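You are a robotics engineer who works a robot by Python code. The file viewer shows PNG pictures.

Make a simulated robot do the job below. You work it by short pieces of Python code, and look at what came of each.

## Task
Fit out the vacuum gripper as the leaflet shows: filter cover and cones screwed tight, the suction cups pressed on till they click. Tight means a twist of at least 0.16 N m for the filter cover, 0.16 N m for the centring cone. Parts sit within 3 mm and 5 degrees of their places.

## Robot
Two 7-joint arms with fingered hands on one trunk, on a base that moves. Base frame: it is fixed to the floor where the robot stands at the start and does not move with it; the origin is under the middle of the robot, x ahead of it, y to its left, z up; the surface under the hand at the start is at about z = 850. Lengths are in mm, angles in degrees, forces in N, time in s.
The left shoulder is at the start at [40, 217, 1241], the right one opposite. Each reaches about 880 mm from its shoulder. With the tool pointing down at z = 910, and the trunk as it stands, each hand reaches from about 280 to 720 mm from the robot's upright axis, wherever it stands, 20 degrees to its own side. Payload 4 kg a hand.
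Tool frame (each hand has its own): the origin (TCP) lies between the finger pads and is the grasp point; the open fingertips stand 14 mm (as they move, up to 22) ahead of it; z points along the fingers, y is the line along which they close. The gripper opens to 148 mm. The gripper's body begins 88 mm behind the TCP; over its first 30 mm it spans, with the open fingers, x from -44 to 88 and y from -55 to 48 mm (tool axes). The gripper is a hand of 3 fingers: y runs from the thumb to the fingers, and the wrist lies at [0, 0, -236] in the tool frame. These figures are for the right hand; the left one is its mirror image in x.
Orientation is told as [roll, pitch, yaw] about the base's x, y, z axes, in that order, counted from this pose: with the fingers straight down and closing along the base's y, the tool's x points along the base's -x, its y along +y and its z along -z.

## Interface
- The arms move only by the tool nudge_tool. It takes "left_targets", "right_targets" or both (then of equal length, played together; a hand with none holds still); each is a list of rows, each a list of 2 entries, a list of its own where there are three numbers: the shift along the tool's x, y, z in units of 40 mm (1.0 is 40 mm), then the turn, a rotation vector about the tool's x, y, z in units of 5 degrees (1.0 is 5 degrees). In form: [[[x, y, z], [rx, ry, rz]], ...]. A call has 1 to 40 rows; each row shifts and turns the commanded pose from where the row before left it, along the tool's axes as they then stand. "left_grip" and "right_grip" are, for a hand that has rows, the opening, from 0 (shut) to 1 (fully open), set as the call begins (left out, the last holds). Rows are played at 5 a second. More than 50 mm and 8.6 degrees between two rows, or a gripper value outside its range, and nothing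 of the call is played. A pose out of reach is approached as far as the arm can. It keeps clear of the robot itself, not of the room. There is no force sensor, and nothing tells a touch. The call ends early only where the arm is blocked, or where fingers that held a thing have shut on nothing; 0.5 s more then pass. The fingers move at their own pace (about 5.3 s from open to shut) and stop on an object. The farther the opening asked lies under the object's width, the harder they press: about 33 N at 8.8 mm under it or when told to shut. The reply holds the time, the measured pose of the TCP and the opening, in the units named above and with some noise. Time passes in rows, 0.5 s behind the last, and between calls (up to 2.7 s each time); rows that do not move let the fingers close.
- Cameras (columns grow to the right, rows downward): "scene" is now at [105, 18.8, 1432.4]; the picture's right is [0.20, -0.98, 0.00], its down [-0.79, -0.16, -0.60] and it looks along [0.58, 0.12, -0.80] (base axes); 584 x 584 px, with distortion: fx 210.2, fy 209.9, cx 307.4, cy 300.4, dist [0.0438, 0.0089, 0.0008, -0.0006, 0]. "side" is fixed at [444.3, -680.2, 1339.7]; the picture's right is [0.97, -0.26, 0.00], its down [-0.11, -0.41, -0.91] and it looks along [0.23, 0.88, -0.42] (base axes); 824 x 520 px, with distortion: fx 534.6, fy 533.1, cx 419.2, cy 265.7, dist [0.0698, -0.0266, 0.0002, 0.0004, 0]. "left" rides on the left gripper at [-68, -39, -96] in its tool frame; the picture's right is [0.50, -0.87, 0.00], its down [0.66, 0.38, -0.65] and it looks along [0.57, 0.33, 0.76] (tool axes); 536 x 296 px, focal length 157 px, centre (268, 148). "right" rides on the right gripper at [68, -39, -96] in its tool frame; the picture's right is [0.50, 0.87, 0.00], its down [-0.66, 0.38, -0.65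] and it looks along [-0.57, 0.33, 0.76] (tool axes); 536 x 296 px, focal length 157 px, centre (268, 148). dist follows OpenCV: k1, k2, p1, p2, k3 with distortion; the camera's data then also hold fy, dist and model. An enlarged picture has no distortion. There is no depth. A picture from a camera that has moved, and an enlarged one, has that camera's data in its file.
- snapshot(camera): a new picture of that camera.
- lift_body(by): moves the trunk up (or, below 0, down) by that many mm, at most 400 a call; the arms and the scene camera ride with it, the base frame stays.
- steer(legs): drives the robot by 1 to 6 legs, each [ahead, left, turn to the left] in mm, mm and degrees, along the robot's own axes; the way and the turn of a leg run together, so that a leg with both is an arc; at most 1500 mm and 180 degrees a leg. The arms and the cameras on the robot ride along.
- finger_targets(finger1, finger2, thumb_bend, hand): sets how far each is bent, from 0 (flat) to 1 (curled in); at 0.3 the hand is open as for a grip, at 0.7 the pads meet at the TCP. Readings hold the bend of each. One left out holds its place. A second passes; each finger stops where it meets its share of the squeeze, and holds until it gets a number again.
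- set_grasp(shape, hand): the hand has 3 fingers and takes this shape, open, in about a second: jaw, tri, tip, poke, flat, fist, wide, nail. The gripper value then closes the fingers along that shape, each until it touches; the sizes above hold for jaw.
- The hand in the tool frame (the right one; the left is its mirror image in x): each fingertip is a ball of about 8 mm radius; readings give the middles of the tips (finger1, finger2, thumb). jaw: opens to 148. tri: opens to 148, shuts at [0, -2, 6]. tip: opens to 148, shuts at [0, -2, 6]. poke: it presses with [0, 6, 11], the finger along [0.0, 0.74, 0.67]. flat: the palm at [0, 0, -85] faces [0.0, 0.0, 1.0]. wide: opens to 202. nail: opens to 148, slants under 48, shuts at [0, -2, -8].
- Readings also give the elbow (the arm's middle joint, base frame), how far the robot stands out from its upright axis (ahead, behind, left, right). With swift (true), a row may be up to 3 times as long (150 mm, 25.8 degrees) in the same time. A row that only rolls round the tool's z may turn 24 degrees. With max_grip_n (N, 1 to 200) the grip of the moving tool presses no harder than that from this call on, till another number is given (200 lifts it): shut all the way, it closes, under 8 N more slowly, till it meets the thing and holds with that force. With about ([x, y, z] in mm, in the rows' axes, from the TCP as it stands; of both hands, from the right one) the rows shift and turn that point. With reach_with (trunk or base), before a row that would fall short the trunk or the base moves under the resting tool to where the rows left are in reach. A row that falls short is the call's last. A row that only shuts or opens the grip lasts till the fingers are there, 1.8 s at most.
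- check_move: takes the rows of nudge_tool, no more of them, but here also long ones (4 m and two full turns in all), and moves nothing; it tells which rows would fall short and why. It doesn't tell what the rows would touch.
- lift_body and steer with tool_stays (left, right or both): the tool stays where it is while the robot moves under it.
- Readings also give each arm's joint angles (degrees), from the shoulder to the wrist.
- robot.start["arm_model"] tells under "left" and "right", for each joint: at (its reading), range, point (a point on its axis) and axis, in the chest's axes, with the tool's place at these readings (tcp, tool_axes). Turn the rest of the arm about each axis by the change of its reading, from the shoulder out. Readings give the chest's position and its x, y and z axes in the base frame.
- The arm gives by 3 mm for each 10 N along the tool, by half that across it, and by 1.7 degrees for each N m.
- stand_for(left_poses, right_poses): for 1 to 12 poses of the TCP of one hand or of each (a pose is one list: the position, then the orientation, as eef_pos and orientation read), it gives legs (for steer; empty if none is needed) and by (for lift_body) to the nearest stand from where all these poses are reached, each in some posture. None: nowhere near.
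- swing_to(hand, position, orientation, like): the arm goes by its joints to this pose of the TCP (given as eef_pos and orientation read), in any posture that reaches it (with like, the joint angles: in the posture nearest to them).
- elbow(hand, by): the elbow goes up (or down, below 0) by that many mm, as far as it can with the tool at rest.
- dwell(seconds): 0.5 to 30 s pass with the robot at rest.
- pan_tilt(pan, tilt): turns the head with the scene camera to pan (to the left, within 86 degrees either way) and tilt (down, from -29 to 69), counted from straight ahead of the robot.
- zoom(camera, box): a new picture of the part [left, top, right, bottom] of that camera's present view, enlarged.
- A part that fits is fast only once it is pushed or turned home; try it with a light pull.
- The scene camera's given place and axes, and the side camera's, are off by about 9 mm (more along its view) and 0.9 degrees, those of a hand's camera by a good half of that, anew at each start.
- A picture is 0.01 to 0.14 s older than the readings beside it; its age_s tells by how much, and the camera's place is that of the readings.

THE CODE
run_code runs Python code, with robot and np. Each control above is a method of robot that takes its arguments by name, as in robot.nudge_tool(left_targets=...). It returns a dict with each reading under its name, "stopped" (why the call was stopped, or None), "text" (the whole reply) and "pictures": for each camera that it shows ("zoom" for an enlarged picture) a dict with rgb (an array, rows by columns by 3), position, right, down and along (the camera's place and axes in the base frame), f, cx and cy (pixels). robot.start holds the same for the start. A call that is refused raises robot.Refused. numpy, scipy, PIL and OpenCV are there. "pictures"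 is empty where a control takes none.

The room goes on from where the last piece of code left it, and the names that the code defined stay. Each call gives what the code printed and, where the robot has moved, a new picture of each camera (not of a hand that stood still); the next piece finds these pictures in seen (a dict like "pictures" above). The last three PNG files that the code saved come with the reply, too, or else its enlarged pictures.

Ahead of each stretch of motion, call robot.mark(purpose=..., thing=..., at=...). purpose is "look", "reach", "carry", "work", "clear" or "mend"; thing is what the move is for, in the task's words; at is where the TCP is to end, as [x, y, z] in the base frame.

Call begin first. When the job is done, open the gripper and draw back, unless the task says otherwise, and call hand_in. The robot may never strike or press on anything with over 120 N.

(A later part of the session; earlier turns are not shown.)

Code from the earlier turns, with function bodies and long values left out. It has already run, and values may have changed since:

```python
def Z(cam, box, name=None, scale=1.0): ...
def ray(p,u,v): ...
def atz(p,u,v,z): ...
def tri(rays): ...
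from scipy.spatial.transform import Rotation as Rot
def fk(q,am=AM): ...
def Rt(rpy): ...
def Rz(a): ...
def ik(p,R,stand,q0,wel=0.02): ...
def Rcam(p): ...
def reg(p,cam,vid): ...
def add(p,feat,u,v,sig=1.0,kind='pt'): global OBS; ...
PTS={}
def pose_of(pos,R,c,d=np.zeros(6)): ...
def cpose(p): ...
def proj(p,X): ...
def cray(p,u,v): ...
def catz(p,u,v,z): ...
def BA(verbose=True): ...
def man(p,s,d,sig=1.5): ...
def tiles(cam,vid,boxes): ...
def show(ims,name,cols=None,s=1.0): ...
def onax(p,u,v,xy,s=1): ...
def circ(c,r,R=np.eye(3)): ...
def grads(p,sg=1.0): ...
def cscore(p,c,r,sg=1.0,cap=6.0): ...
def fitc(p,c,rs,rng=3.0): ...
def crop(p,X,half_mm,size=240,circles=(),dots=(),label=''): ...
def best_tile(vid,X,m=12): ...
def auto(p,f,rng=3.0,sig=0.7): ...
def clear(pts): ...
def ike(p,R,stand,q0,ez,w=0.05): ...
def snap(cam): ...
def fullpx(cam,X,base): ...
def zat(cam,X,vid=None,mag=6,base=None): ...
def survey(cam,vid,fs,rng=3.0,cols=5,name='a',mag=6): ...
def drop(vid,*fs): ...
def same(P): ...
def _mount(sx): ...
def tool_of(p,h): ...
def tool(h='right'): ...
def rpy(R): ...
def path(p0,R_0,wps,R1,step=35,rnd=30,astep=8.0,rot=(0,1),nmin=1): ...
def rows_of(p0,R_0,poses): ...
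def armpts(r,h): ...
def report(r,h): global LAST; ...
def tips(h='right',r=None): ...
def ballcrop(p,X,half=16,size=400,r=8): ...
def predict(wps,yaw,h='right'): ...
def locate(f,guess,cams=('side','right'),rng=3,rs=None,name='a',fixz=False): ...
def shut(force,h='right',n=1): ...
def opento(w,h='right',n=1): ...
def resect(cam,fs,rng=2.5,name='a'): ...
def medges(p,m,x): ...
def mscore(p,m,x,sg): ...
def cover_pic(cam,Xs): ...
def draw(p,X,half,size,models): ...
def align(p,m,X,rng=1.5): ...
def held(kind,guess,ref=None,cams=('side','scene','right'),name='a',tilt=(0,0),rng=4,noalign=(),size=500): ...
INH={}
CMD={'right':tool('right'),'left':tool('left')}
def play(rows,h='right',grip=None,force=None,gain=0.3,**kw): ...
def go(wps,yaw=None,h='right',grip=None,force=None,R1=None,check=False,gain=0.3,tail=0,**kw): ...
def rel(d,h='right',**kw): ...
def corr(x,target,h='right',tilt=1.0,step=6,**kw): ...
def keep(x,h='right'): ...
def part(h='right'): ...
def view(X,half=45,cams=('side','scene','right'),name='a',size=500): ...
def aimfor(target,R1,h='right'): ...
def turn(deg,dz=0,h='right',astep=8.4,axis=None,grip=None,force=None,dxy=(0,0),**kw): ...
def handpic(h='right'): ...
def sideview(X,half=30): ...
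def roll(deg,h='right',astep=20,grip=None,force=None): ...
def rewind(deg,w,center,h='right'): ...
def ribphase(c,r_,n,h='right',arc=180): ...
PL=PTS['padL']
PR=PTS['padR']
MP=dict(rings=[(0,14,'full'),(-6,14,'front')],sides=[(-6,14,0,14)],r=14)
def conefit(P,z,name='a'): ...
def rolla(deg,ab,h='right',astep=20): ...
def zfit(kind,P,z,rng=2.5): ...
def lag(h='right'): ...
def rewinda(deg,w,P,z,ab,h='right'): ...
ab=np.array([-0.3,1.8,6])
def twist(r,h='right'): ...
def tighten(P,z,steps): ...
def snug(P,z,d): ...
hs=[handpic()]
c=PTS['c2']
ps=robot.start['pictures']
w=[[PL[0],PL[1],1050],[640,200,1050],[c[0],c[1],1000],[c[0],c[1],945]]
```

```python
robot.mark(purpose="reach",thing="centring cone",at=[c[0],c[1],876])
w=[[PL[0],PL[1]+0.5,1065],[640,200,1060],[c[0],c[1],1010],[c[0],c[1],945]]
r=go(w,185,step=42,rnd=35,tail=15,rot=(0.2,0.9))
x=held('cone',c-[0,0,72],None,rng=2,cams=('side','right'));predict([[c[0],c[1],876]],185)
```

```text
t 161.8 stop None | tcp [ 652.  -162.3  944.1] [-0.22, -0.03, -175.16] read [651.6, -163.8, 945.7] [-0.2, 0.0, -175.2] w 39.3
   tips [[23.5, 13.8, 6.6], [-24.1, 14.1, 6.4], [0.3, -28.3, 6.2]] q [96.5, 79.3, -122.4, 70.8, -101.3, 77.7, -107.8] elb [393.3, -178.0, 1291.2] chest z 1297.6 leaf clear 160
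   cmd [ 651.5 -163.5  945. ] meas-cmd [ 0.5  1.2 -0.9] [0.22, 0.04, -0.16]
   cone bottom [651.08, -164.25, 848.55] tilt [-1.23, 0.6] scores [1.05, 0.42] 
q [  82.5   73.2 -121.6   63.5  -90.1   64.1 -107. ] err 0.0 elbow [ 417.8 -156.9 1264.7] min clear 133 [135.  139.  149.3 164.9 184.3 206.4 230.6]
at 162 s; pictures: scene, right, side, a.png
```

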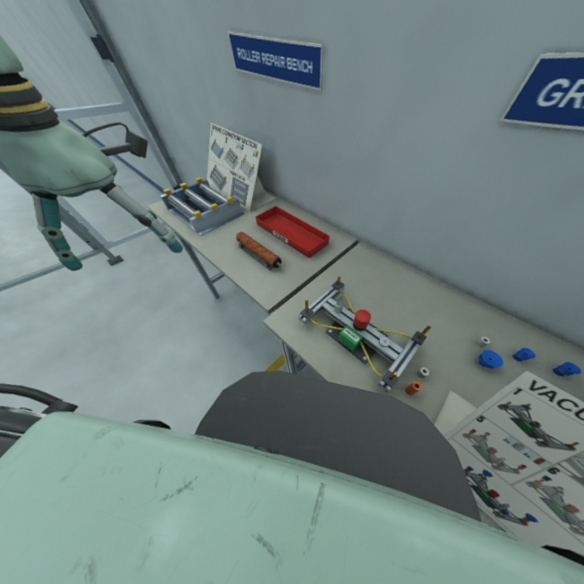

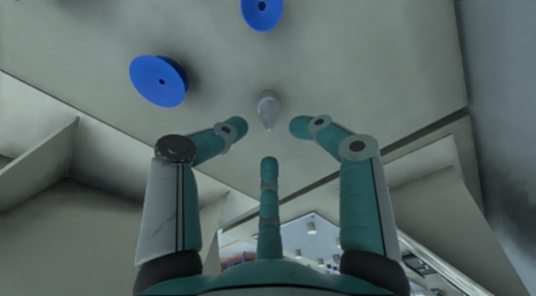

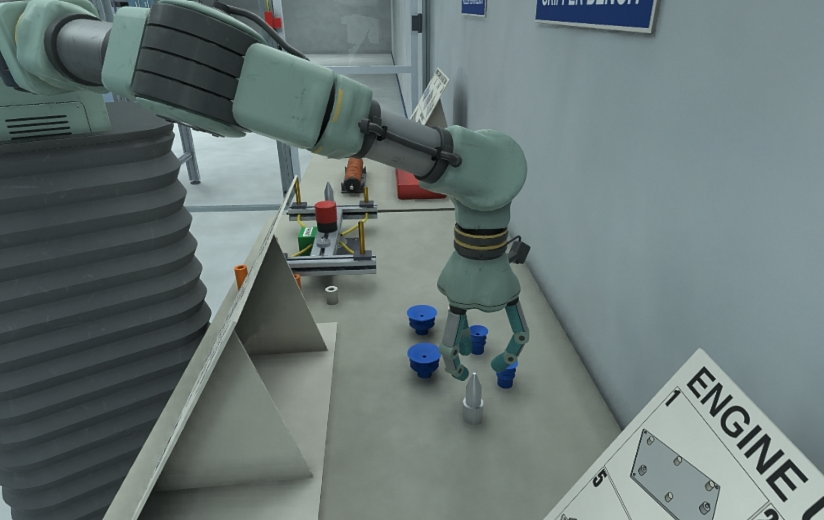

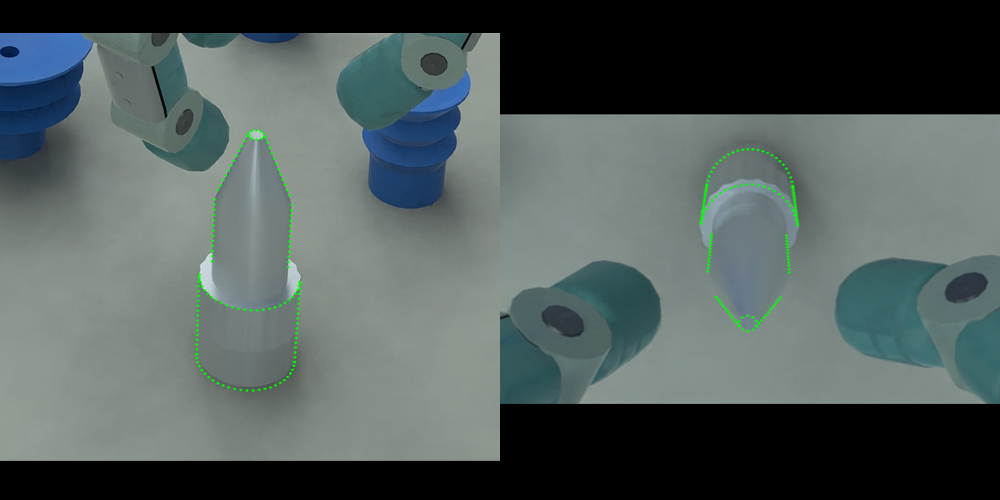

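```python
def over(c,z,yaw,o=(-0.3,1.5)): return np.array([c[0],c[1],z])-Rt([0,0,yaw])@np.array([o[0],o[1],0])
r=go([over(c,876,185)],185,step=14,grip=45)
x=held('cone',c-[0,0,72],None,rng=1,cams=('side','right'),name='b')
if np.linalg.norm(x[:3]-c+[0,0,72])<2 and np.linalg.norm((tool()[0]-CMD['right'][0]))<3:
    r=shut(22)
    x=held('cone',c-[0,0,72],None,rng=2,cams=('side','right'))
```

```text
t 163.6 stop None | tcp [ 650.5 -161.9  875. ] [-0.22, 0.01, -175.16] read [650.5, -163.3, 876.2] [-0.2, 0.0, -175.2] w 44.1
   tips [[26.2, 15.0, 6.3], [-27.1, 15.5, 6.4], [-0.3, -29.9, 6.4]] q [82.5, 74.0, -120.9, 64.0, -90.4, 64.6, -107.2] elb [416.7, -158.9, 1265.7] chest z 1297.6 leaf clear 133
   cmd [ 651.7 -162.   876. ] meas-cmd [-1.2  0.1 -1. ] [0.22, 0.01, -0.16]
   cone bottom [651.42, -163.14, 849.05] tilt [0.25, -0.01] scores [1.07, 0.79] 
t 165.1 stop None | tcp [ 650.6 -162.2  874.7] [-0.21, -0.02, -175.18] read [650.5, -163.6, 875.9] [-0.2, 0.0, -175.2] w 21.6
   tips [[15.1, 8.9, 5.8], [-18.1, 9.7, 6.4], [0.1, -16.1, 4.6]] q [82.5, 74.0, -120.9, 64.0, -90.4, 64.5, -107.2] elb [416.7, -158.9, 1265.7] chest z 1297.6 leaf clear 133
   cmd [ 651.3 -162.   875.7] meas-cmd [-0.8 -0.2 -1. ] [0.14, 0.03, -0.13]
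   cone bottom [650.55, -163.62, 849.79] tilt [1.48, 0.0] scores [1.05, 0.63]
at 165 s; pictures: scene, right, side, b.png, a.png
```

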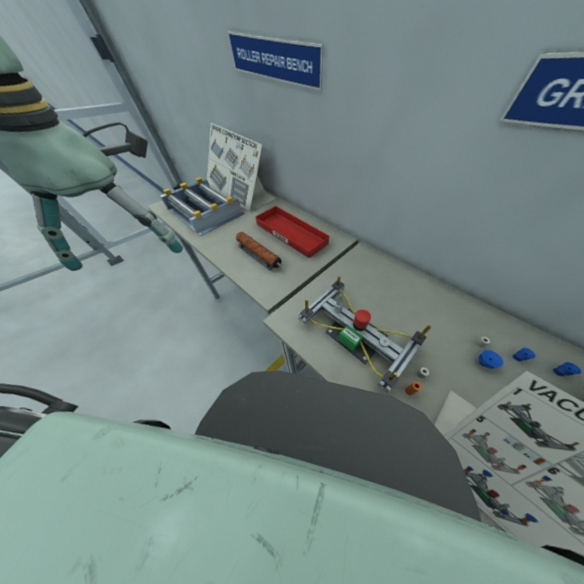

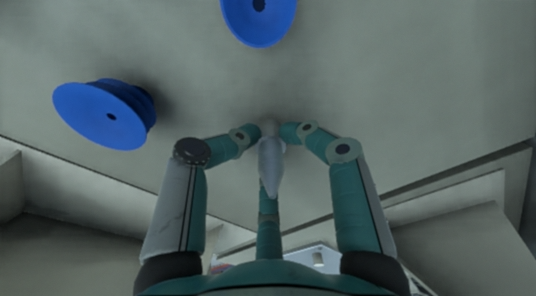

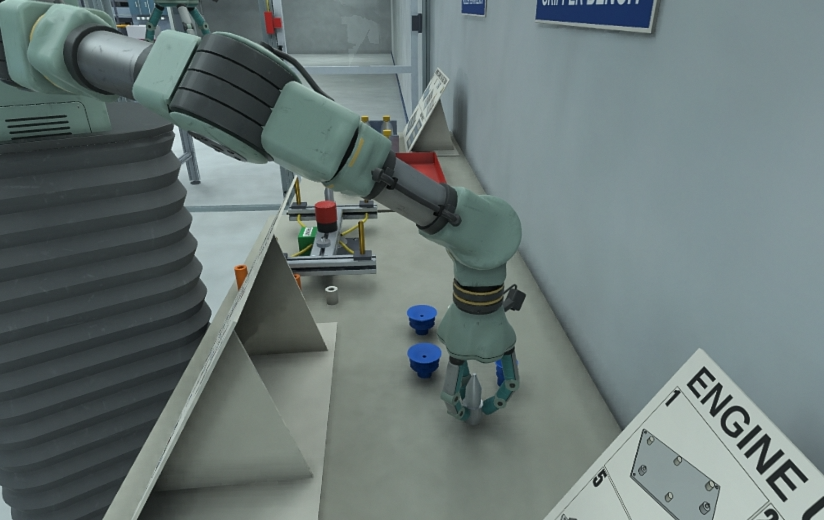

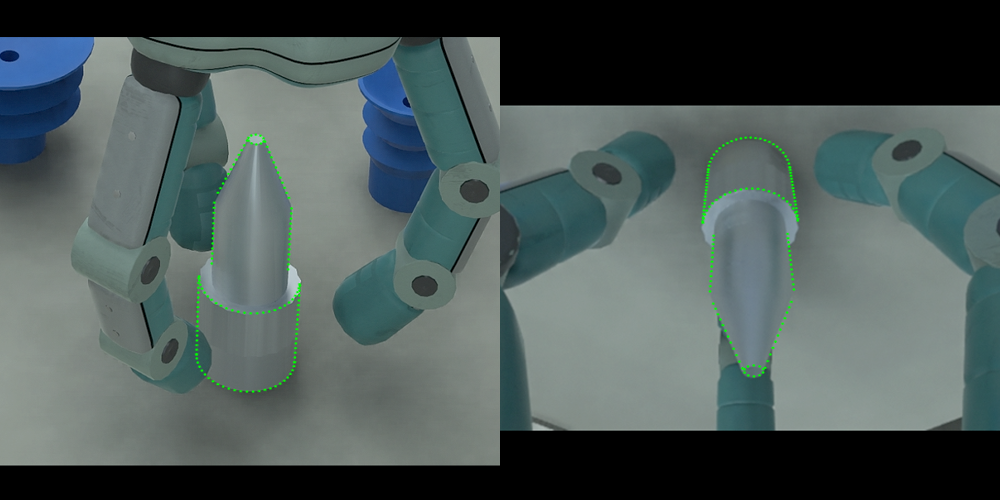

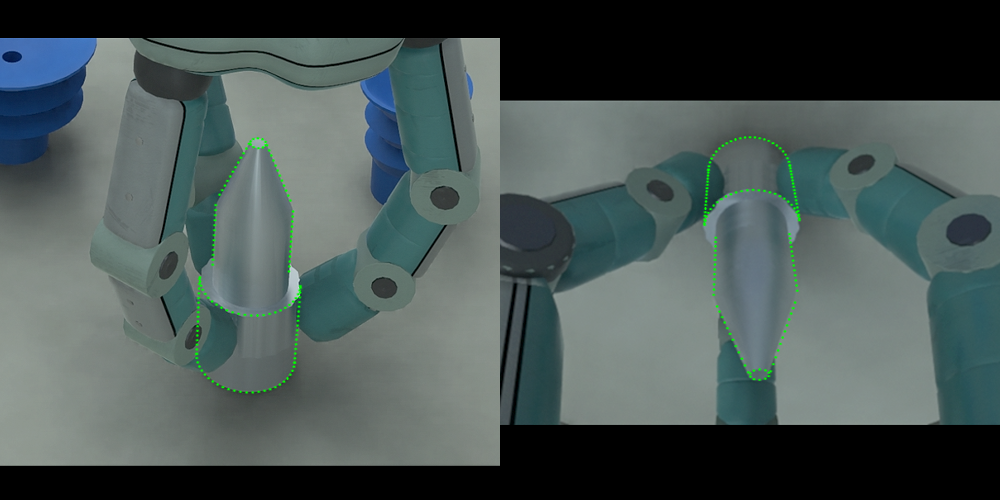

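```python
keep(x)
robot.mark(purpose="carry",thing="centring cone",at=[PR[0],PR[1],950])
def upright(yaw,h='right',k=0.7):
    R=Rt([0,0,yaw]);a=R@INH[h][1];return Rot.from_rotvec(k*np.cross(a,[0,0,1])).as_matrix()@R
R1_=upright(300);t=aimfor(PR+[0,0,17],R1_);p0=CMD['right'][0]
r=go([[p0[0],p0[1],990],[610,140,1060],[t[0],t[1],1060],t],R1=R1_,step=42,rnd=40,tail=18,rot=(0.35,0.95))
g=part();x=held('cone',g[:3],(MP,PR),tilt=g[3:],rng=3,noalign=('side',))
```

```text
t 172.4 stop None | tcp [504.6 323.9 960.4] [0.84, -0.1, -59.87] read [505.7, 324.3, 963.1] [0.9, -0.1, -59.9] w 21.9
   tips [[15.3, 9.7, 5.7], [-17.1, 10.7, 5.2], [0.1, -16.1, 4.6]] q [96.3, 32.7, -118.4, 119.2, -120.9, 77.4, -124.5] elb [543.8, 71.2, 1320.6] chest z 1297.6 leaf clear 174
   cmd [505.7 324.9 962.3] meas-cmd [-1.2 -0.9 -1.9] [-0.09, 0.12, 0.13]
  ref scene [-0.18, 0.09] 0.68;  ref right [0.09, -0.49] 0.71;
   cone bottom [506.67, 324.04, 935.59] tilt [-0.7, 0.65] scores [1.26, 0.73, 0.71] rel [-1.3, -1.01, 16.2]
at 172 s; pictures: scene, right, side, a.png
```

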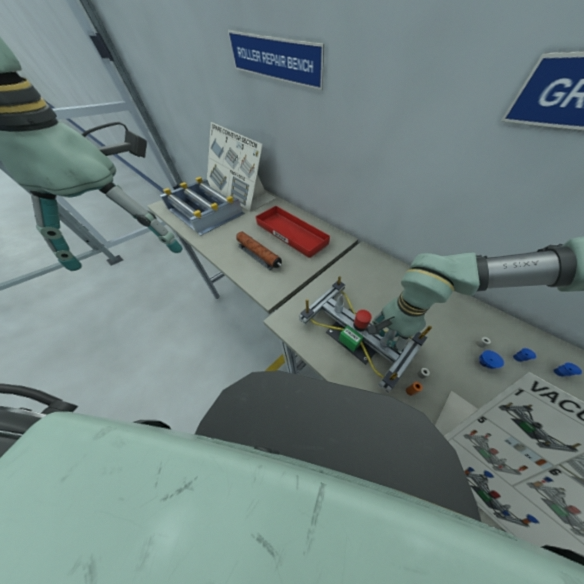

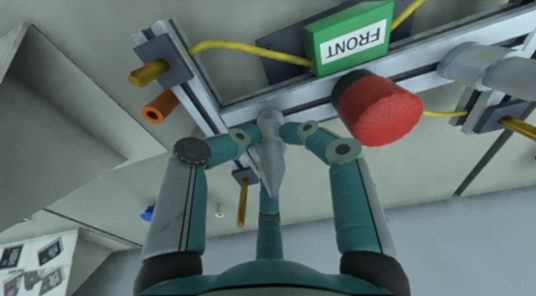

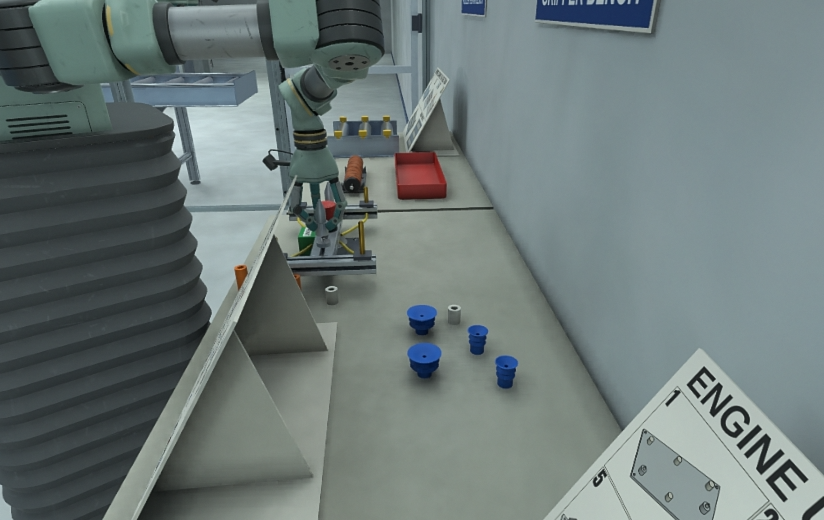

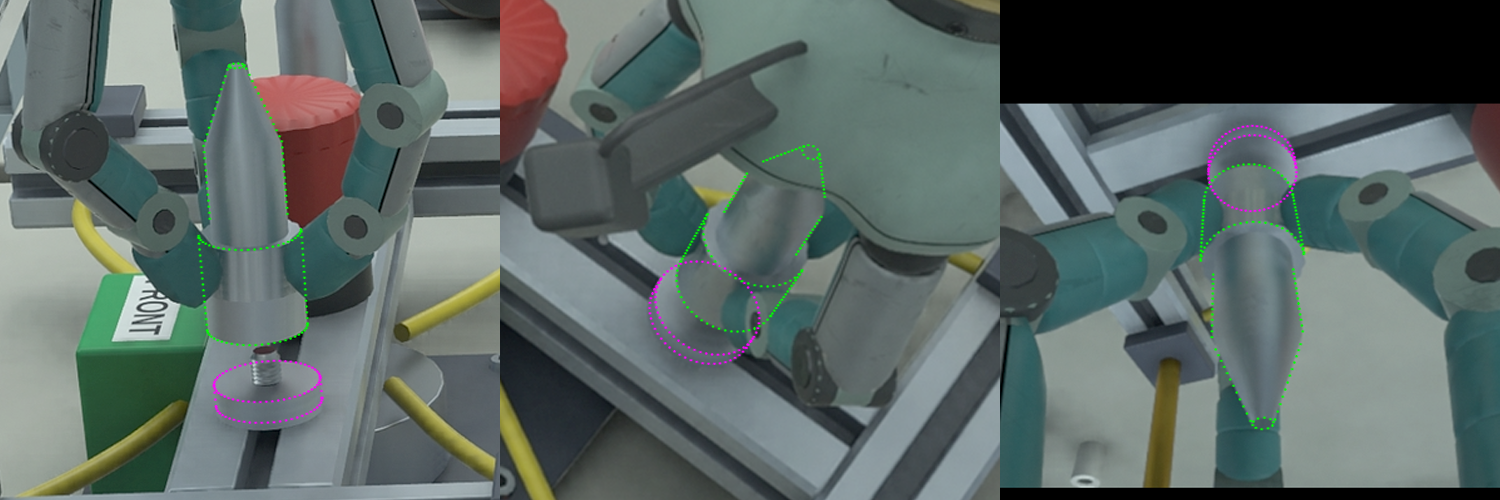

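```python
MP=dict(rings=[(0,14,'full'),(-7.7,14,'front')],sides=[(-7,14,0,14)],r=14)
r=corr(x,PR+[0,0,10.7],tilt=0.7,step=4)
g=part();x=held('cone',g[:3],(MP,PR),tilt=g[3:],rng=2,noalign=('side',),name='b')
if np.linalg.norm((x[:3]-PR)[:2])<1.0:
    robot.mark(purpose="work",thing="centring cone",at=[PR[0],PR[1],946])
    r=corr(x,PR+[0,0,2.3],tilt=0,step=3);x=conefit(PR,924.5)
print(INH['right'])
```

```text
t 173.2 stop None | tcp [505.1 325.6 954.7] [1.32, -0.14, -60.02] read [506.3, 323.9, 956.4] [1.3, -0.1, -59.9] w 21.9
   tips [[15.3, 9.7, 5.7], [-17.1, 10.7, 5.2], [0.1, -16.1, 4.6]] q [95.6, 32.5, -118.6, 118.9, -121.9, 76.9, -124.0] elb [541.3, 67.9, 1315.1] chest z 1297.6 leaf clear 170
   cmd [506.5 325.4 956.2] meas-cmd [-1.4  0.2 -1.5] [-0.35, 0.11, -0.05]
  ref scene [0.0, 0.05] 0.59;  ref right [0.39, -1.44] 0.65;
   cone bottom [508.34, 324.9, 929.83] tilt [-0.55, 0.16] scores [1.13, 0.71, 0.76] rel [0.37, -0.15, 10.43]
t 174.1 stop None | tcp [505.8 323.4 949. ] [1.41, -0.17, -59.99] read [506.2, 323.4, 950.6] [1.4, -0.1, -59.9] w 22.1
   tips [[15.3, 9.7, 5.7], [-17.1, 10.7, 5.2], [0.1, -16.1, 4.6]] q [94.8, 32.4, -118.9, 118.6, -122.7, 76.4, -123.6] elb [542.1, 70.7, 1311.1] chest z 1297.6 leaf clear 165
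   cmd [506.1 325.5 948.1] meas-cmd [-0.2 -2.2  0.9] [-0.32, 0.02, -0.03]
  ref scene [-0.08, 0.56] 0.63;
   cone bottom [508.08, 325.01, 924.23] tilt [-0.27, -0.18] scores [1.19, 0.75] rel [0.11, -0.04, 4.83]
(array([-1.4,  0.7, 26.4]), array([ 0.,  0., -1.]))
at 174 s; pictures: scene, right, side, b.png, a.png
```

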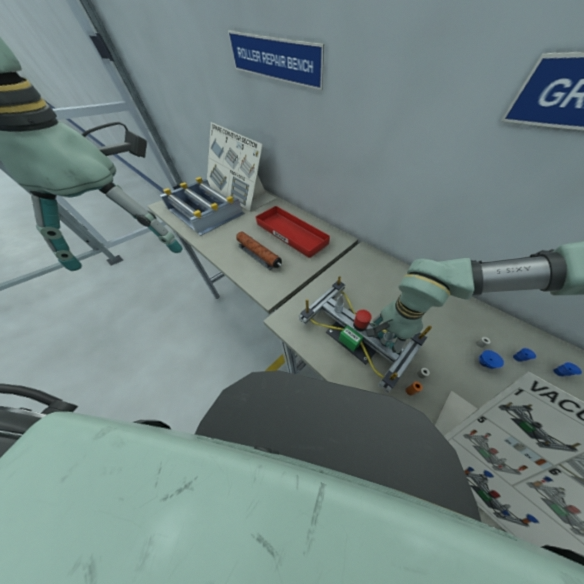

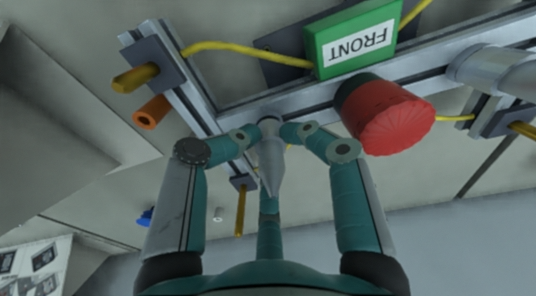

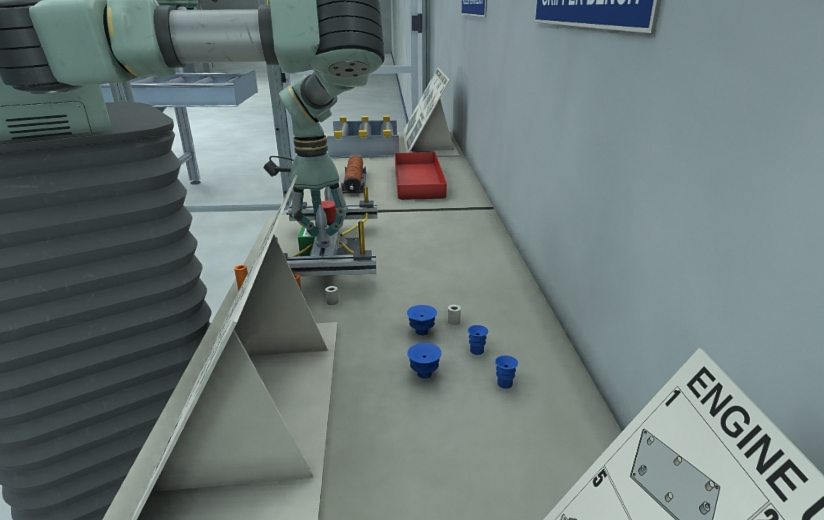

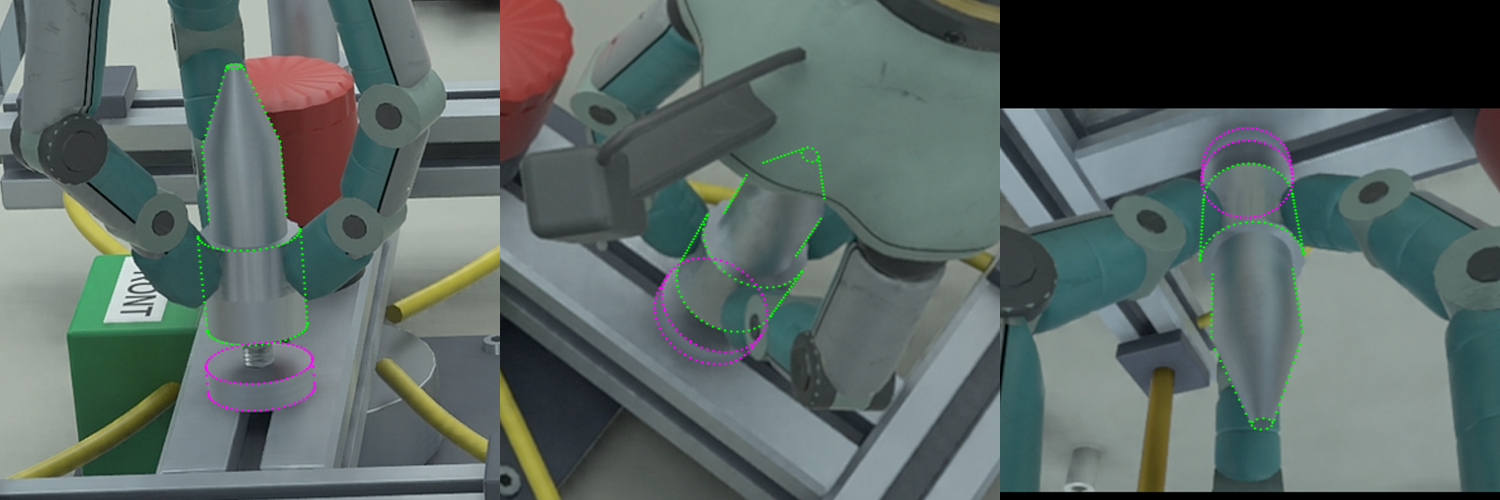

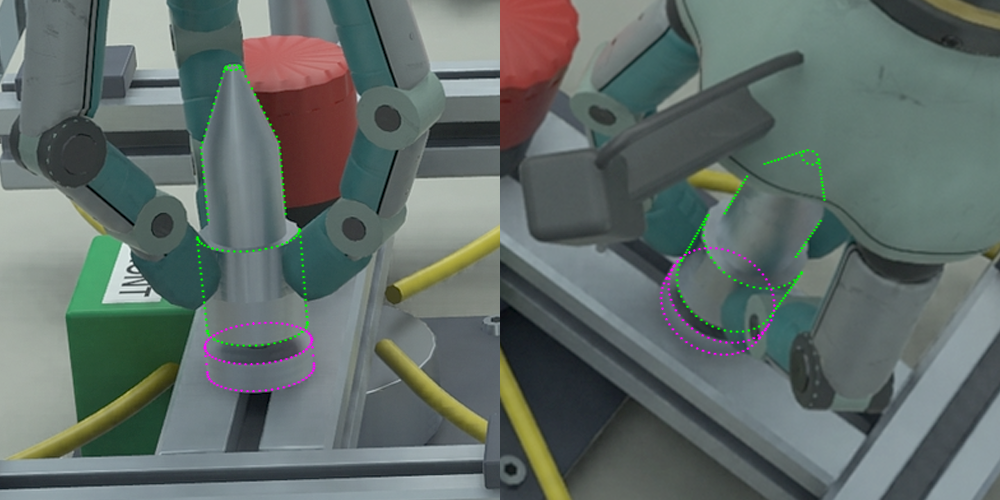

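```python
r=turn(180);print('Z',zfit('cone',PR,923.7))
if clear(armpts(r,'right'))>115: r=turn(110);print('Z',zfit('cone',PR,923.3))
```

```text
t 179.0 stop None | tcp [509.8 325.7 949.9] [1.55, 0.07, 120.07] read [509.7, 324.1, 950.0] [1.6, 0.1, 120.0] w 21.6
   tips [[16.2, 9.0, 6.0], [-17.1, 10.7, 5.2], [0.1, -16.1, 4.6]] q [72.2, 36.3, -87.6, 115.1, -139.9, 108.3, 33.9] elb [523.0, 47.4, 1200.4] chest z 1297.6 leaf clear 107
   cmd [509.9 324.6 948.1] meas-cmd [-0.   1.1  1.8] [0.05, -0.0, 0.03]
Z 923.9483820710986
at 179 s; pictures: scene, right, side, 751_zoom.png
```

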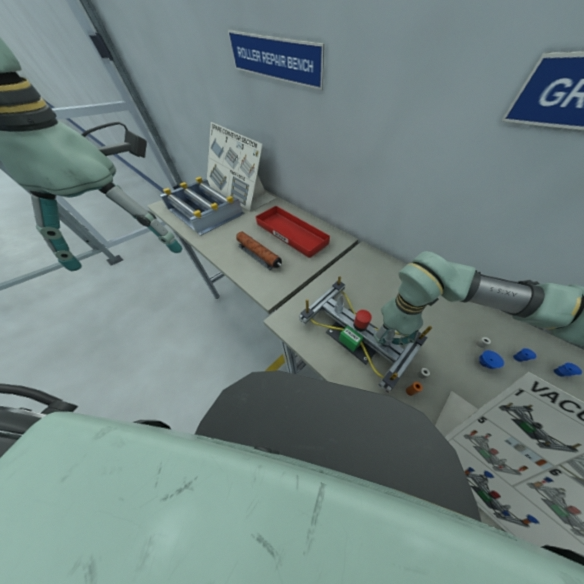

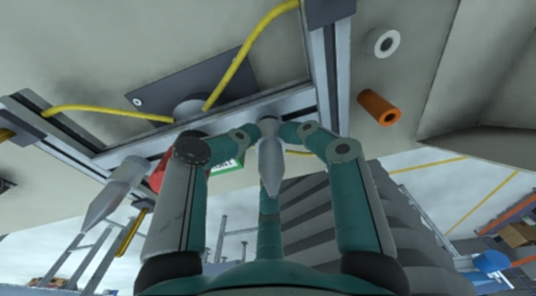

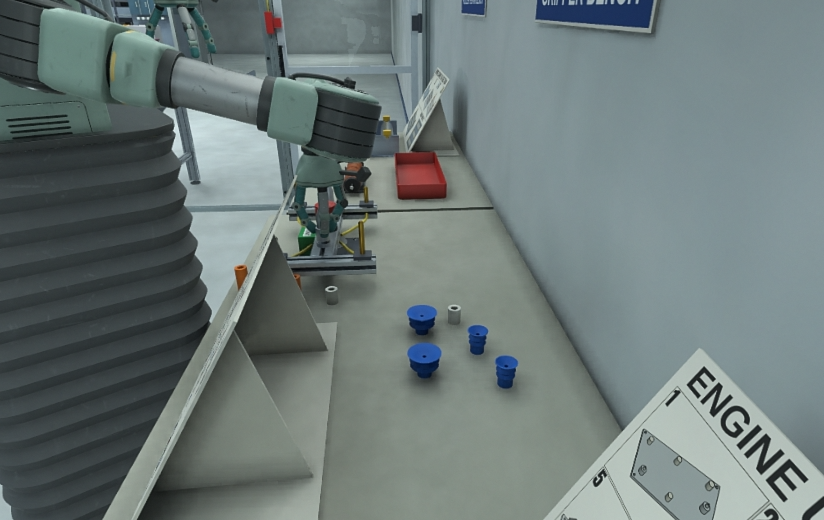

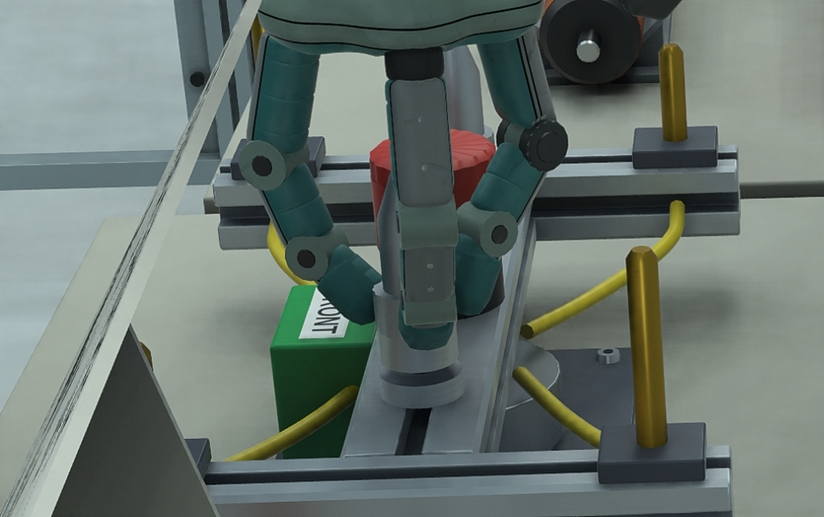

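```python
r=robot.elbow(hand='right',by=105);report(r,'right')
d=min(115,163-r['right_joint angles'][6]);r=turn(d);TOT=180+d;z=zfit('cone',PR,923.3);print('TOT',TOT,'Z',z)
ab=np.array([-0.3,1.7,6])
if z<923.8:
    r=rewinda(330,38,PR,z+25.3,ab)
    r=shut(22);z=zfit('cone',PR,z);print('Z',z,'lag',lag())
    r=rolla(220,ab,astep=22);TOT+=220
    if clear(armpts(r,'right'))>125: r=rolla(110,ab,astep=22);TOT+=110
    z=zfit('cone',PR,z-1);print('TOT',TOT,'Z',z,'lag',lag())
view(PR+[0,0,20],40)
```

```text
t 180.3 stop None | tcp [509.8 325.6 949.8] [1.52, 0.1, 120.02] read [509.7, 324.0, 949.9] [1.5, 0.1, 120.1] w 21.7
   tips [[14.6, 9.2, 7.0], [-17.1, 10.7, 5.2], [0.1, -16.1, 4.6]] q [94.1, 32.2, -117.6, 115.1, -118.8, 78.0, 51.2] elb [541.1, 71.8, 1307.0] chest z 1295.6 leaf clear 168
t 183.6 stop None | tcp [506.9 321.5 948.6] [1.79, 0.2, 8.27] read [507.9, 321.7, 948.9] [1.6, 0.1, 8.4] w 21.6
   tips [[14.6, 10.1, 6.3], [-17.1, 10.7, 5.2], [0.1, -16.1, 4.6]] q [80.7, 37.7, -99.6, 117.7, -132.0, 93.6, 155.5] elb [533.6, 40.3, 1246.4] chest z 1296.8 leaf clear 128
   cmd [506.8 323.5 948.1] meas-cmd [ 0.1 -1.9  0.5] [0.2, 0.13, 0.03]
TOT 291.8 Z 923.4867213959812
t 188.2 stop None | tcp [505.7 323.4 949. ] [0.01, -0.14, -21.51] read [505.3, 322.3, 950.7] [-0.1, 0.1, -21.4] w 38.8
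   tips [[23.9, 14.0, 6.4], [-24.1, 12.2, 5.8], [0.0, -26.0, 5.5]] q [103.8, 27.0, -131.8, 117.6, -112.4, 62.1, -157.3] elb [541.2, 100.7, 1358.8] chest z 1295.3 leaf clear 187
   cmd [507.9 323.2 948.7] meas-cmd [-2.2  0.3  0.2] [-0.04, -0.13, 0.25]
   free err [-1.3 -0.1  0.2]
t 189.5 stop None | tcp [505.9 323.4 948.7] [-0.01, -0.11, -21.71] read [506.7, 323.1, 949.0] [0.0, 0.0, -21.8] w 21.4
   tips [[15.7, 9.5, 6.1], [-18.4, 10.1, 6.3], [-0.1, -15.8, 5.4]] q [103.6, 27.0, -131.8, 117.5, -112.5, 62.1, -157.0] elb [541.2, 100.7, 1358.8] chest z 1295.3 leaf clear 186
   cmd [506.7 323.5 948.8] meas-cmd [-0.7 -0.2 -0.1] [-0.04, -0.06, -0.02]
Z 923.5157031120456 lag -0.020654163036005285
t 192.1 stop None | tcp [510.7 324.2 946.7] [-0.12, -0.0, 117.88] read [510.2, 323.9, 948.8] [-0.2, 0.1, 117.8] w 21.0
   tips [[16.2, 8.1, 6.3], [-18.4, 10.1, 6.3], [-0.1, -15.8, 5.4]] q [78.7, 36.6, -96.9, 116.7, -134.9, 98.4, 43.9] elb [532.2, 47.3, 1233.0] chest z 1296.2 leaf clear 126
   cmd [506.7 323.5 948.8] meas-cmd [ 4.1  0.7 -2.1] [0.07, -0.07, -0.43]
   true cmd [509.2 325.6 948.8]
t 193.6 stop None | tcp [507.5 322.4 946.6] [0.0, 0.3, 8.22] read [507.7, 321.1, 947.9] [0.0, 0.4, 8.1] w 20.9
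   tips [[15.8, 9.6, 5.3], [-18.4, 10.1, 6.3], [0.6, -15.2, 4.7]] q [62.8, 36.0, -75.8, 116.9, -151.5, 120.3, 137.6] elb [511.3, 41.6, 1159.2] chest z 1294.8 leaf clear 65
   cmd [509.2 325.6 948.8] meas-cmd [-1.7 -3.1 -2.2] [-0.03, 0.34, -0.09]
   true cmd [507.5 323.3 948.8]
TOT 621.8 Z 922.3528713897306 lag -0.08895827608116191
at 194 s; pictures: scene, right, side, a.png
```

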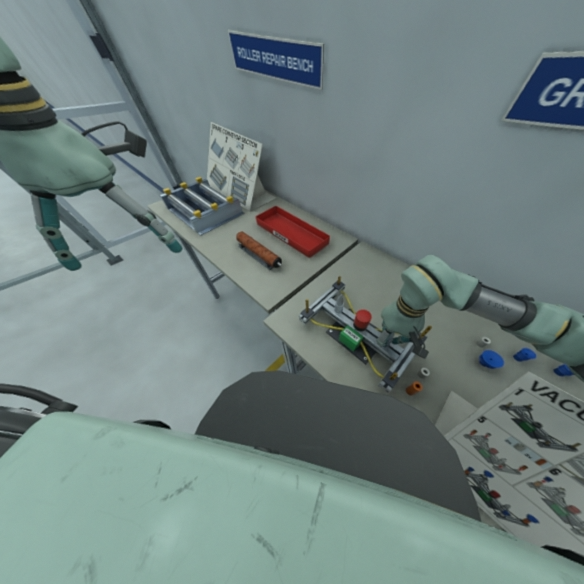

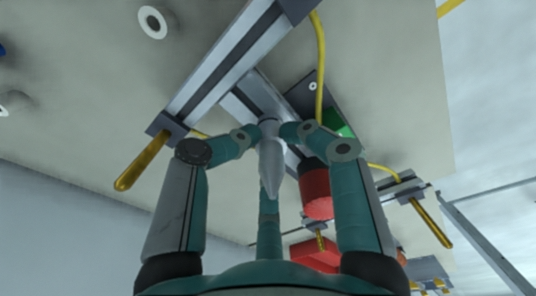

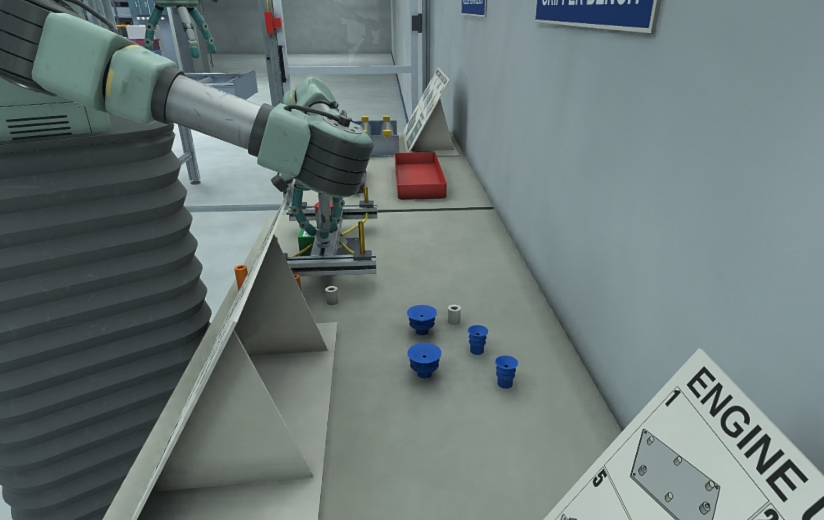

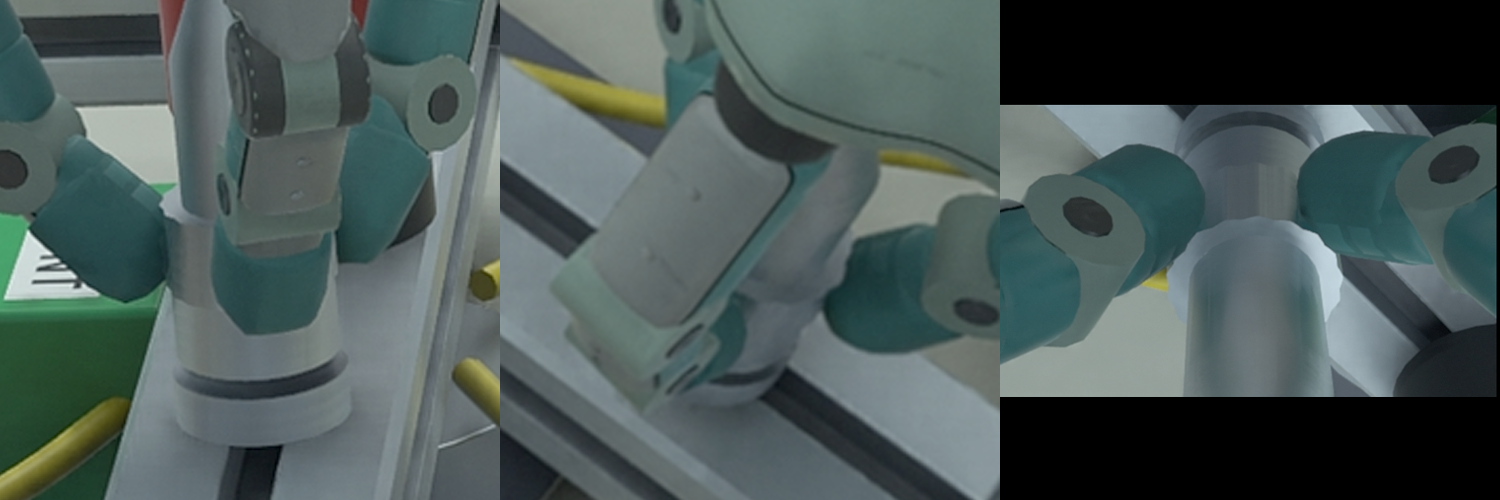

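```python
def leafcheck(name='b'):
    ims=[]
    for c_,f in (('side','leafTR'),('side','leafTL'),('scene','leafTL')):
        t=zat(c_,PTS[f]);ims.append(crop(t,PTS[f],25,320,dots=[PTS[f]]))
    show(ims,name)
leafcheck('c')
r=robot.elbow(hand='right',by=70);report(r,'right')
r=rewinda(330,38,PR,z+25.3,ab)
r=shut(22);z=zfit('cone',PR,z);print('Z',z,'lag',lag())
r=rolla(200,ab,astep=23);TOT+=200
if clear(armpts(r,'right'))>130: r=rolla(85,ab,astep=22);TOT+=85
z=zfit('cone',PR,z-1);print('TOT',TOT,'Z',z,'lag',lag())
leafcheck('b')
```

```text
t 194.7 stop None | tcp [507.4 322.3 946.5] [-0.03, 0.26, 8.44] read [507.5, 321.0, 947.7] [0.0, 0.4, 8.4] w 21.2
   tips [[15.8, 9.6, 5.3], [-18.4, 10.1, 6.3], [0.6, -15.2, 4.7]] q [78.0, 36.8, -96.3, 116.8, -135.1, 99.0, 152.8] elb [532.6, 42.7, 1229.8] chest z 1297.3 leaf clear 122
t 199.3 stop None | tcp [505.6 322.8 947.3] [0.04, -0.11, -21.64] read [506.7, 321.3, 948.0] [0.0, -0.2, -21.6] w 38.0
   tips [[23.8, 12.2, 6.2], [-24.5, 13.3, 5.4], [-0.3, -26.6, 5.7]] q [104.7, 25.8, -133.9, 117.4, -111.4, 59.5, -155.9] elb [539.5, 106.5, 1361.6] chest z 1297.6 leaf clear 189
   cmd [507.9 323.3 947.7] meas-cmd [-2.3 -0.5 -0.4] [-0.0, -0.11, 0.05]
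   free err [-1.4 -0.7 -0.4]
t 200.5 stop None | tcp [505.3 323.7 946.8] [-0.04, -0.04, -21.75] read [507.1, 321.1, 947.6] [-0.2, -0.1, -21.9] w 21.3
   tips [[15.8, 10.5, 5.7], [-18.6, 10.1, 5.4], [0.5, -15.7, 5.0]] q [104.7, 25.8, -133.9, 117.3, -111.3, 59.6, -155.9] elb [541.0, 105.0, 1364.7] chest z 1297.6 leaf clear 189
   cmd [506.6 323.4 947.5] meas-cmd [-1.3  0.3 -0.7] [-0.05, 0.02, -0.08]
Z 922.4569144258381 lag -0.08235038475473619
t 202.8 stop None | tcp [509.4 325.8 946.2] [0.14, -0.18, 138.06] read [510.6, 325.0, 948.1] [0.1, -0.2, 137.9] w 21.7
   tips [[16.0, 9.2, 5.5], [-16.9, 10.4, 4.6], [0.5, -15.7, 5.0]] q [83.0, 35.6, -103.0, 116.2, -130.5, 92.3, 27.1] elb [537.0, 53.2, 1252.1] chest z 1297.3 leaf clear 138
   cmd [506.6 323.4 947.5] meas-cmd [ 2.7  2.5 -1.3] [0.01, 0.26, -0.27]
   true cmd [508.9 325.9 947.5]
t 204.7 stop None | tcp [508.8 323.6 945.7] [-0.16, 0.15, 53.12] read [510.1, 321.9, 946.5] [-0.1, 0.0, 53.0] w 22.7
   tips [[16.8, 10.3, 4.7], [-17.9, 9.7, 5.3], [0.5, -15.7, 5.0]] q [71.2, 36.8, -87.4, 116.7, -142.2, 108.2, 101.9] elb [525.5, 40.4, 1196.6] chest z 1297.3 leaf clear 103
   cmd [508.9 325.9 947.5] meas-cmd [-0.1 -2.3 -1.8] [-0.21, -0.0, -0.2]
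   true cmd [508.7 323.6 947.5]
TOT 906.8 Z 921.2722405379407 lag -0.2029744975457658
at 205 s; pictures: scene, right, side, c.png, b.png
```

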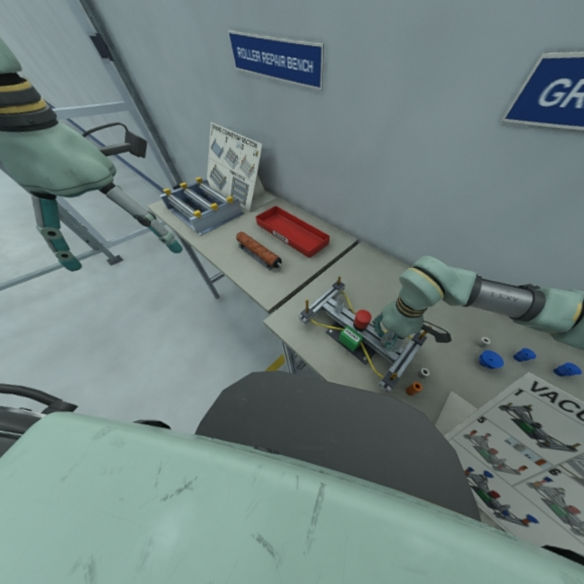

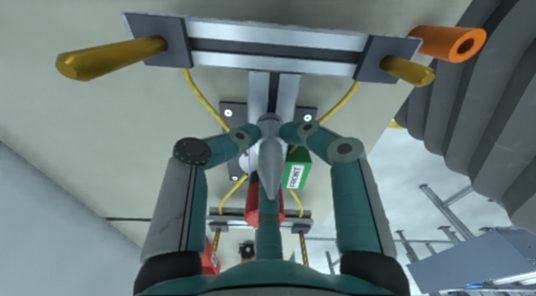

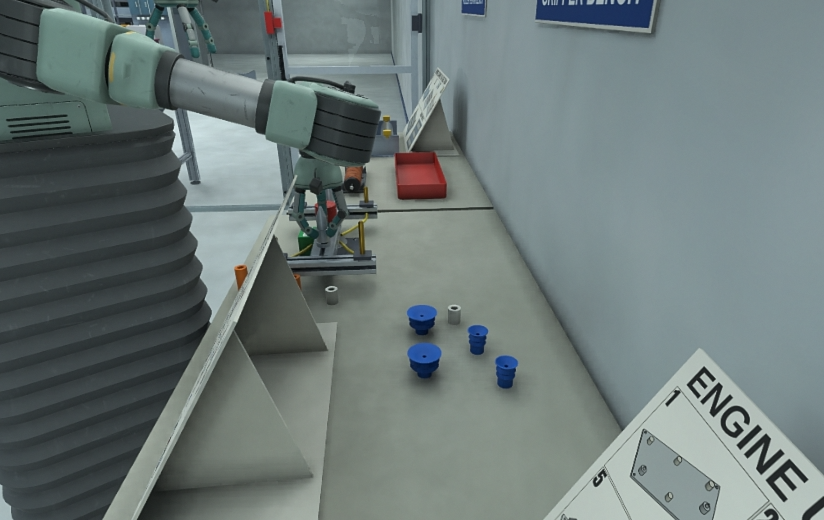

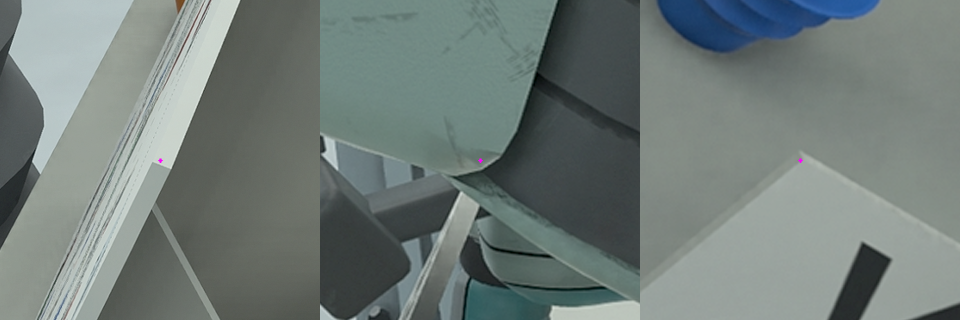

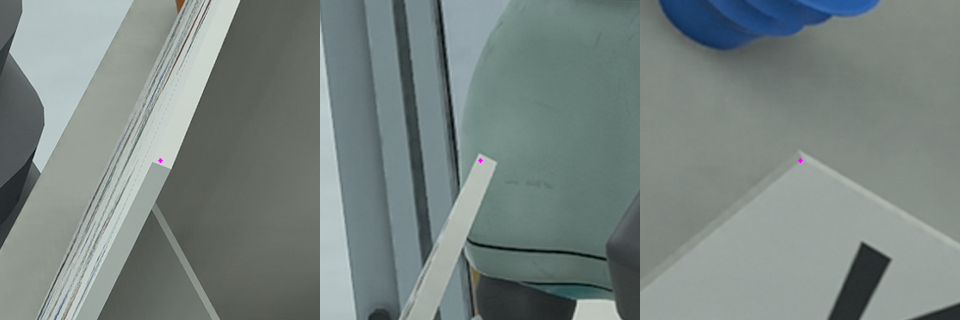

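```python
r=rewinda(292,38,PR,z+25.3,ab)
r=shut(22);z=zfit('cone',PR,z);print('Z',z,'lag',lag())
r=rolla(200,ab,astep=23);TOT+=200
d=min(125,(r['right_elbow'][2]-1190)/0.66)
if d<80:
    r=robot.elbow(hand='right',by=60);report(r,'right');d=min(125,162-r['right_joint angles'][6])
r=rolla(d,ab,astep=22);TOT+=d
z=zfit('cone',PR,z-1);print('TOT',TOT,'Z',z,'lag',lag())
r=rewinda(200+d,38,PR,z+25.3,ab)
r=shut(22);z=zfit('cone',PR,z);print('Z',z,'lag',lag())
view(PR+[0,0,20],40)
```

```text
t 209.2 stop None | tcp [507.1 322.6 946.6] [-0.1, -0.02, -14.8] read [508.8, 323.3, 947.3] [-0.1, 0.1, -14.8] w 38.3
   tips [[23.0, 13.0, 6.6], [-22.7, 13.8, 6.0], [0.4, -26.6, 6.1]] q [104.7, 25.8, -133.9, 117.0, -110.9, 59.5, -163.4] elb [544.8, 106.5, 1364.7] chest z 1297.3 leaf clear 190
   cmd [509.1 323.8 946.6] meas-cmd [-2.  -1.2 -0. ] [-0.1, 0.0, -0.13]
   free err [-0.1 -0.9 -0. ]
t 210.8 stop None | tcp [506.3 324.2 947.5] [-0.15, 0.05, -14.84] read [508.8, 323.5, 948.5] [-0.1, 0.1, -14.8] w 23.5
   tips [[15.7, 7.7, 4.8], [-16.7, 8.9, 5.1], [1.0, -17.6, 4.4]] q [104.5, 25.6, -133.8, 116.8, -110.8, 59.5, -163.4] elb [541.9, 109.0, 1363.5] chest z 1297.3 leaf clear 190
   cmd [507.2 323.2 946.6] meas-cmd [-0.9  1.   1. ] [-0.1, 0.08, -0.13]
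Z 918.8871816233999 lag -0.12709660376947451
t 213.1 stop None | tcp [507.4 326.4 946.2] [0.23, -0.38, 145.2] read [509.0, 324.3, 947.1] [0.2, -0.2, 145.4] w 23.5
   tips [[15.7, 7.7, 4.8], [-16.7, 9.7, 5.4], [0.3, -17.0, 4.9]] q [82.6, 35.7, -102.4, 116.1, -130.5, 92.9, 19.4] elb [537.6, 54.5, 1251.3] chest z 1295.6 leaf clear 136
   cmd [507.2 323.2 946.6] meas-cmd [ 0.2  3.2 -0.4] [0.06, 0.44, -0.09]
   true cmd [509.1 326.  946.6]
t 214.6 stop None | tcp [508.8 323.6 945.7] [0.42, 0.35, 52.4] read [508.6, 324.5, 947.0] [0.3, 0.3, 52.5] w 23.5
   tips [[16.1, 9.5, 6.2], [-16.7, 9.7, 5.4], [-0.4, -17.0, 4.3]] q [69.6, 36.7, -85.0, 116.2, -143.2, 110.2, 100.7] elb [520.3, 42.0, 1189.6] chest z 1295.4 leaf clear 94
   cmd [509.1 326.  946.6] meas-cmd [-0.4 -2.4 -0.9] [0.0, 0.55, -0.01]
   true cmd [509.1 323.5 946.6]
TOT 1199.6787878787877 Z 920.2545939940053 lag -0.012738356403790778
t 219.1 stop None | tcp [507.2 325.2 945.1] [-0.04, -0.06, -14.5] read [508.0, 324.6, 947.5] [0.1, 0.0, -14.5] w 38.4
   tips [[24.7, 13.6, 6.5], [-23.3, 12.4, 6.2], [-0.7, -27.5, 6.2]] q [103.9, 25.9, -133.2, 116.7, -111.7, 60.1, -163.7] elb [540.0, 110.1, 1358.2] chest z 1297.4 leaf clear 189
   cmd [509.1 323.8 945.6] meas-cmd [-1.9  1.4 -0.4] [-0.06, -0.05, 0.21]
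   free err [-0.   1.7 -0.4]
t 220.5 stop None | tcp [506.6 323.5 945.9] [-0.02, -0.08, -14.7] read [507.4, 324.1, 947.5] [0.0, 0.0, -14.8] w 22.4
   tips [[16.0, 7.7, 5.1], [-16.1, 10.8, 6.1], [-0.3, -16.5, 4.7]] q [104.0, 26.0, -133.2, 116.9, -111.8, 60.2, -163.5] elb [541.6, 105.1, 1361.5] chest z 1297.4 leaf clear 189
   cmd [507.2 324.  945.4] meas-cmd [-0.6 -0.5  0.5] [-0.02, -0.06, -0.05]
Z 918.9310052615407 lag -0.05074862448725057
at 221 s; pictures: scene, right, side, a.png
```

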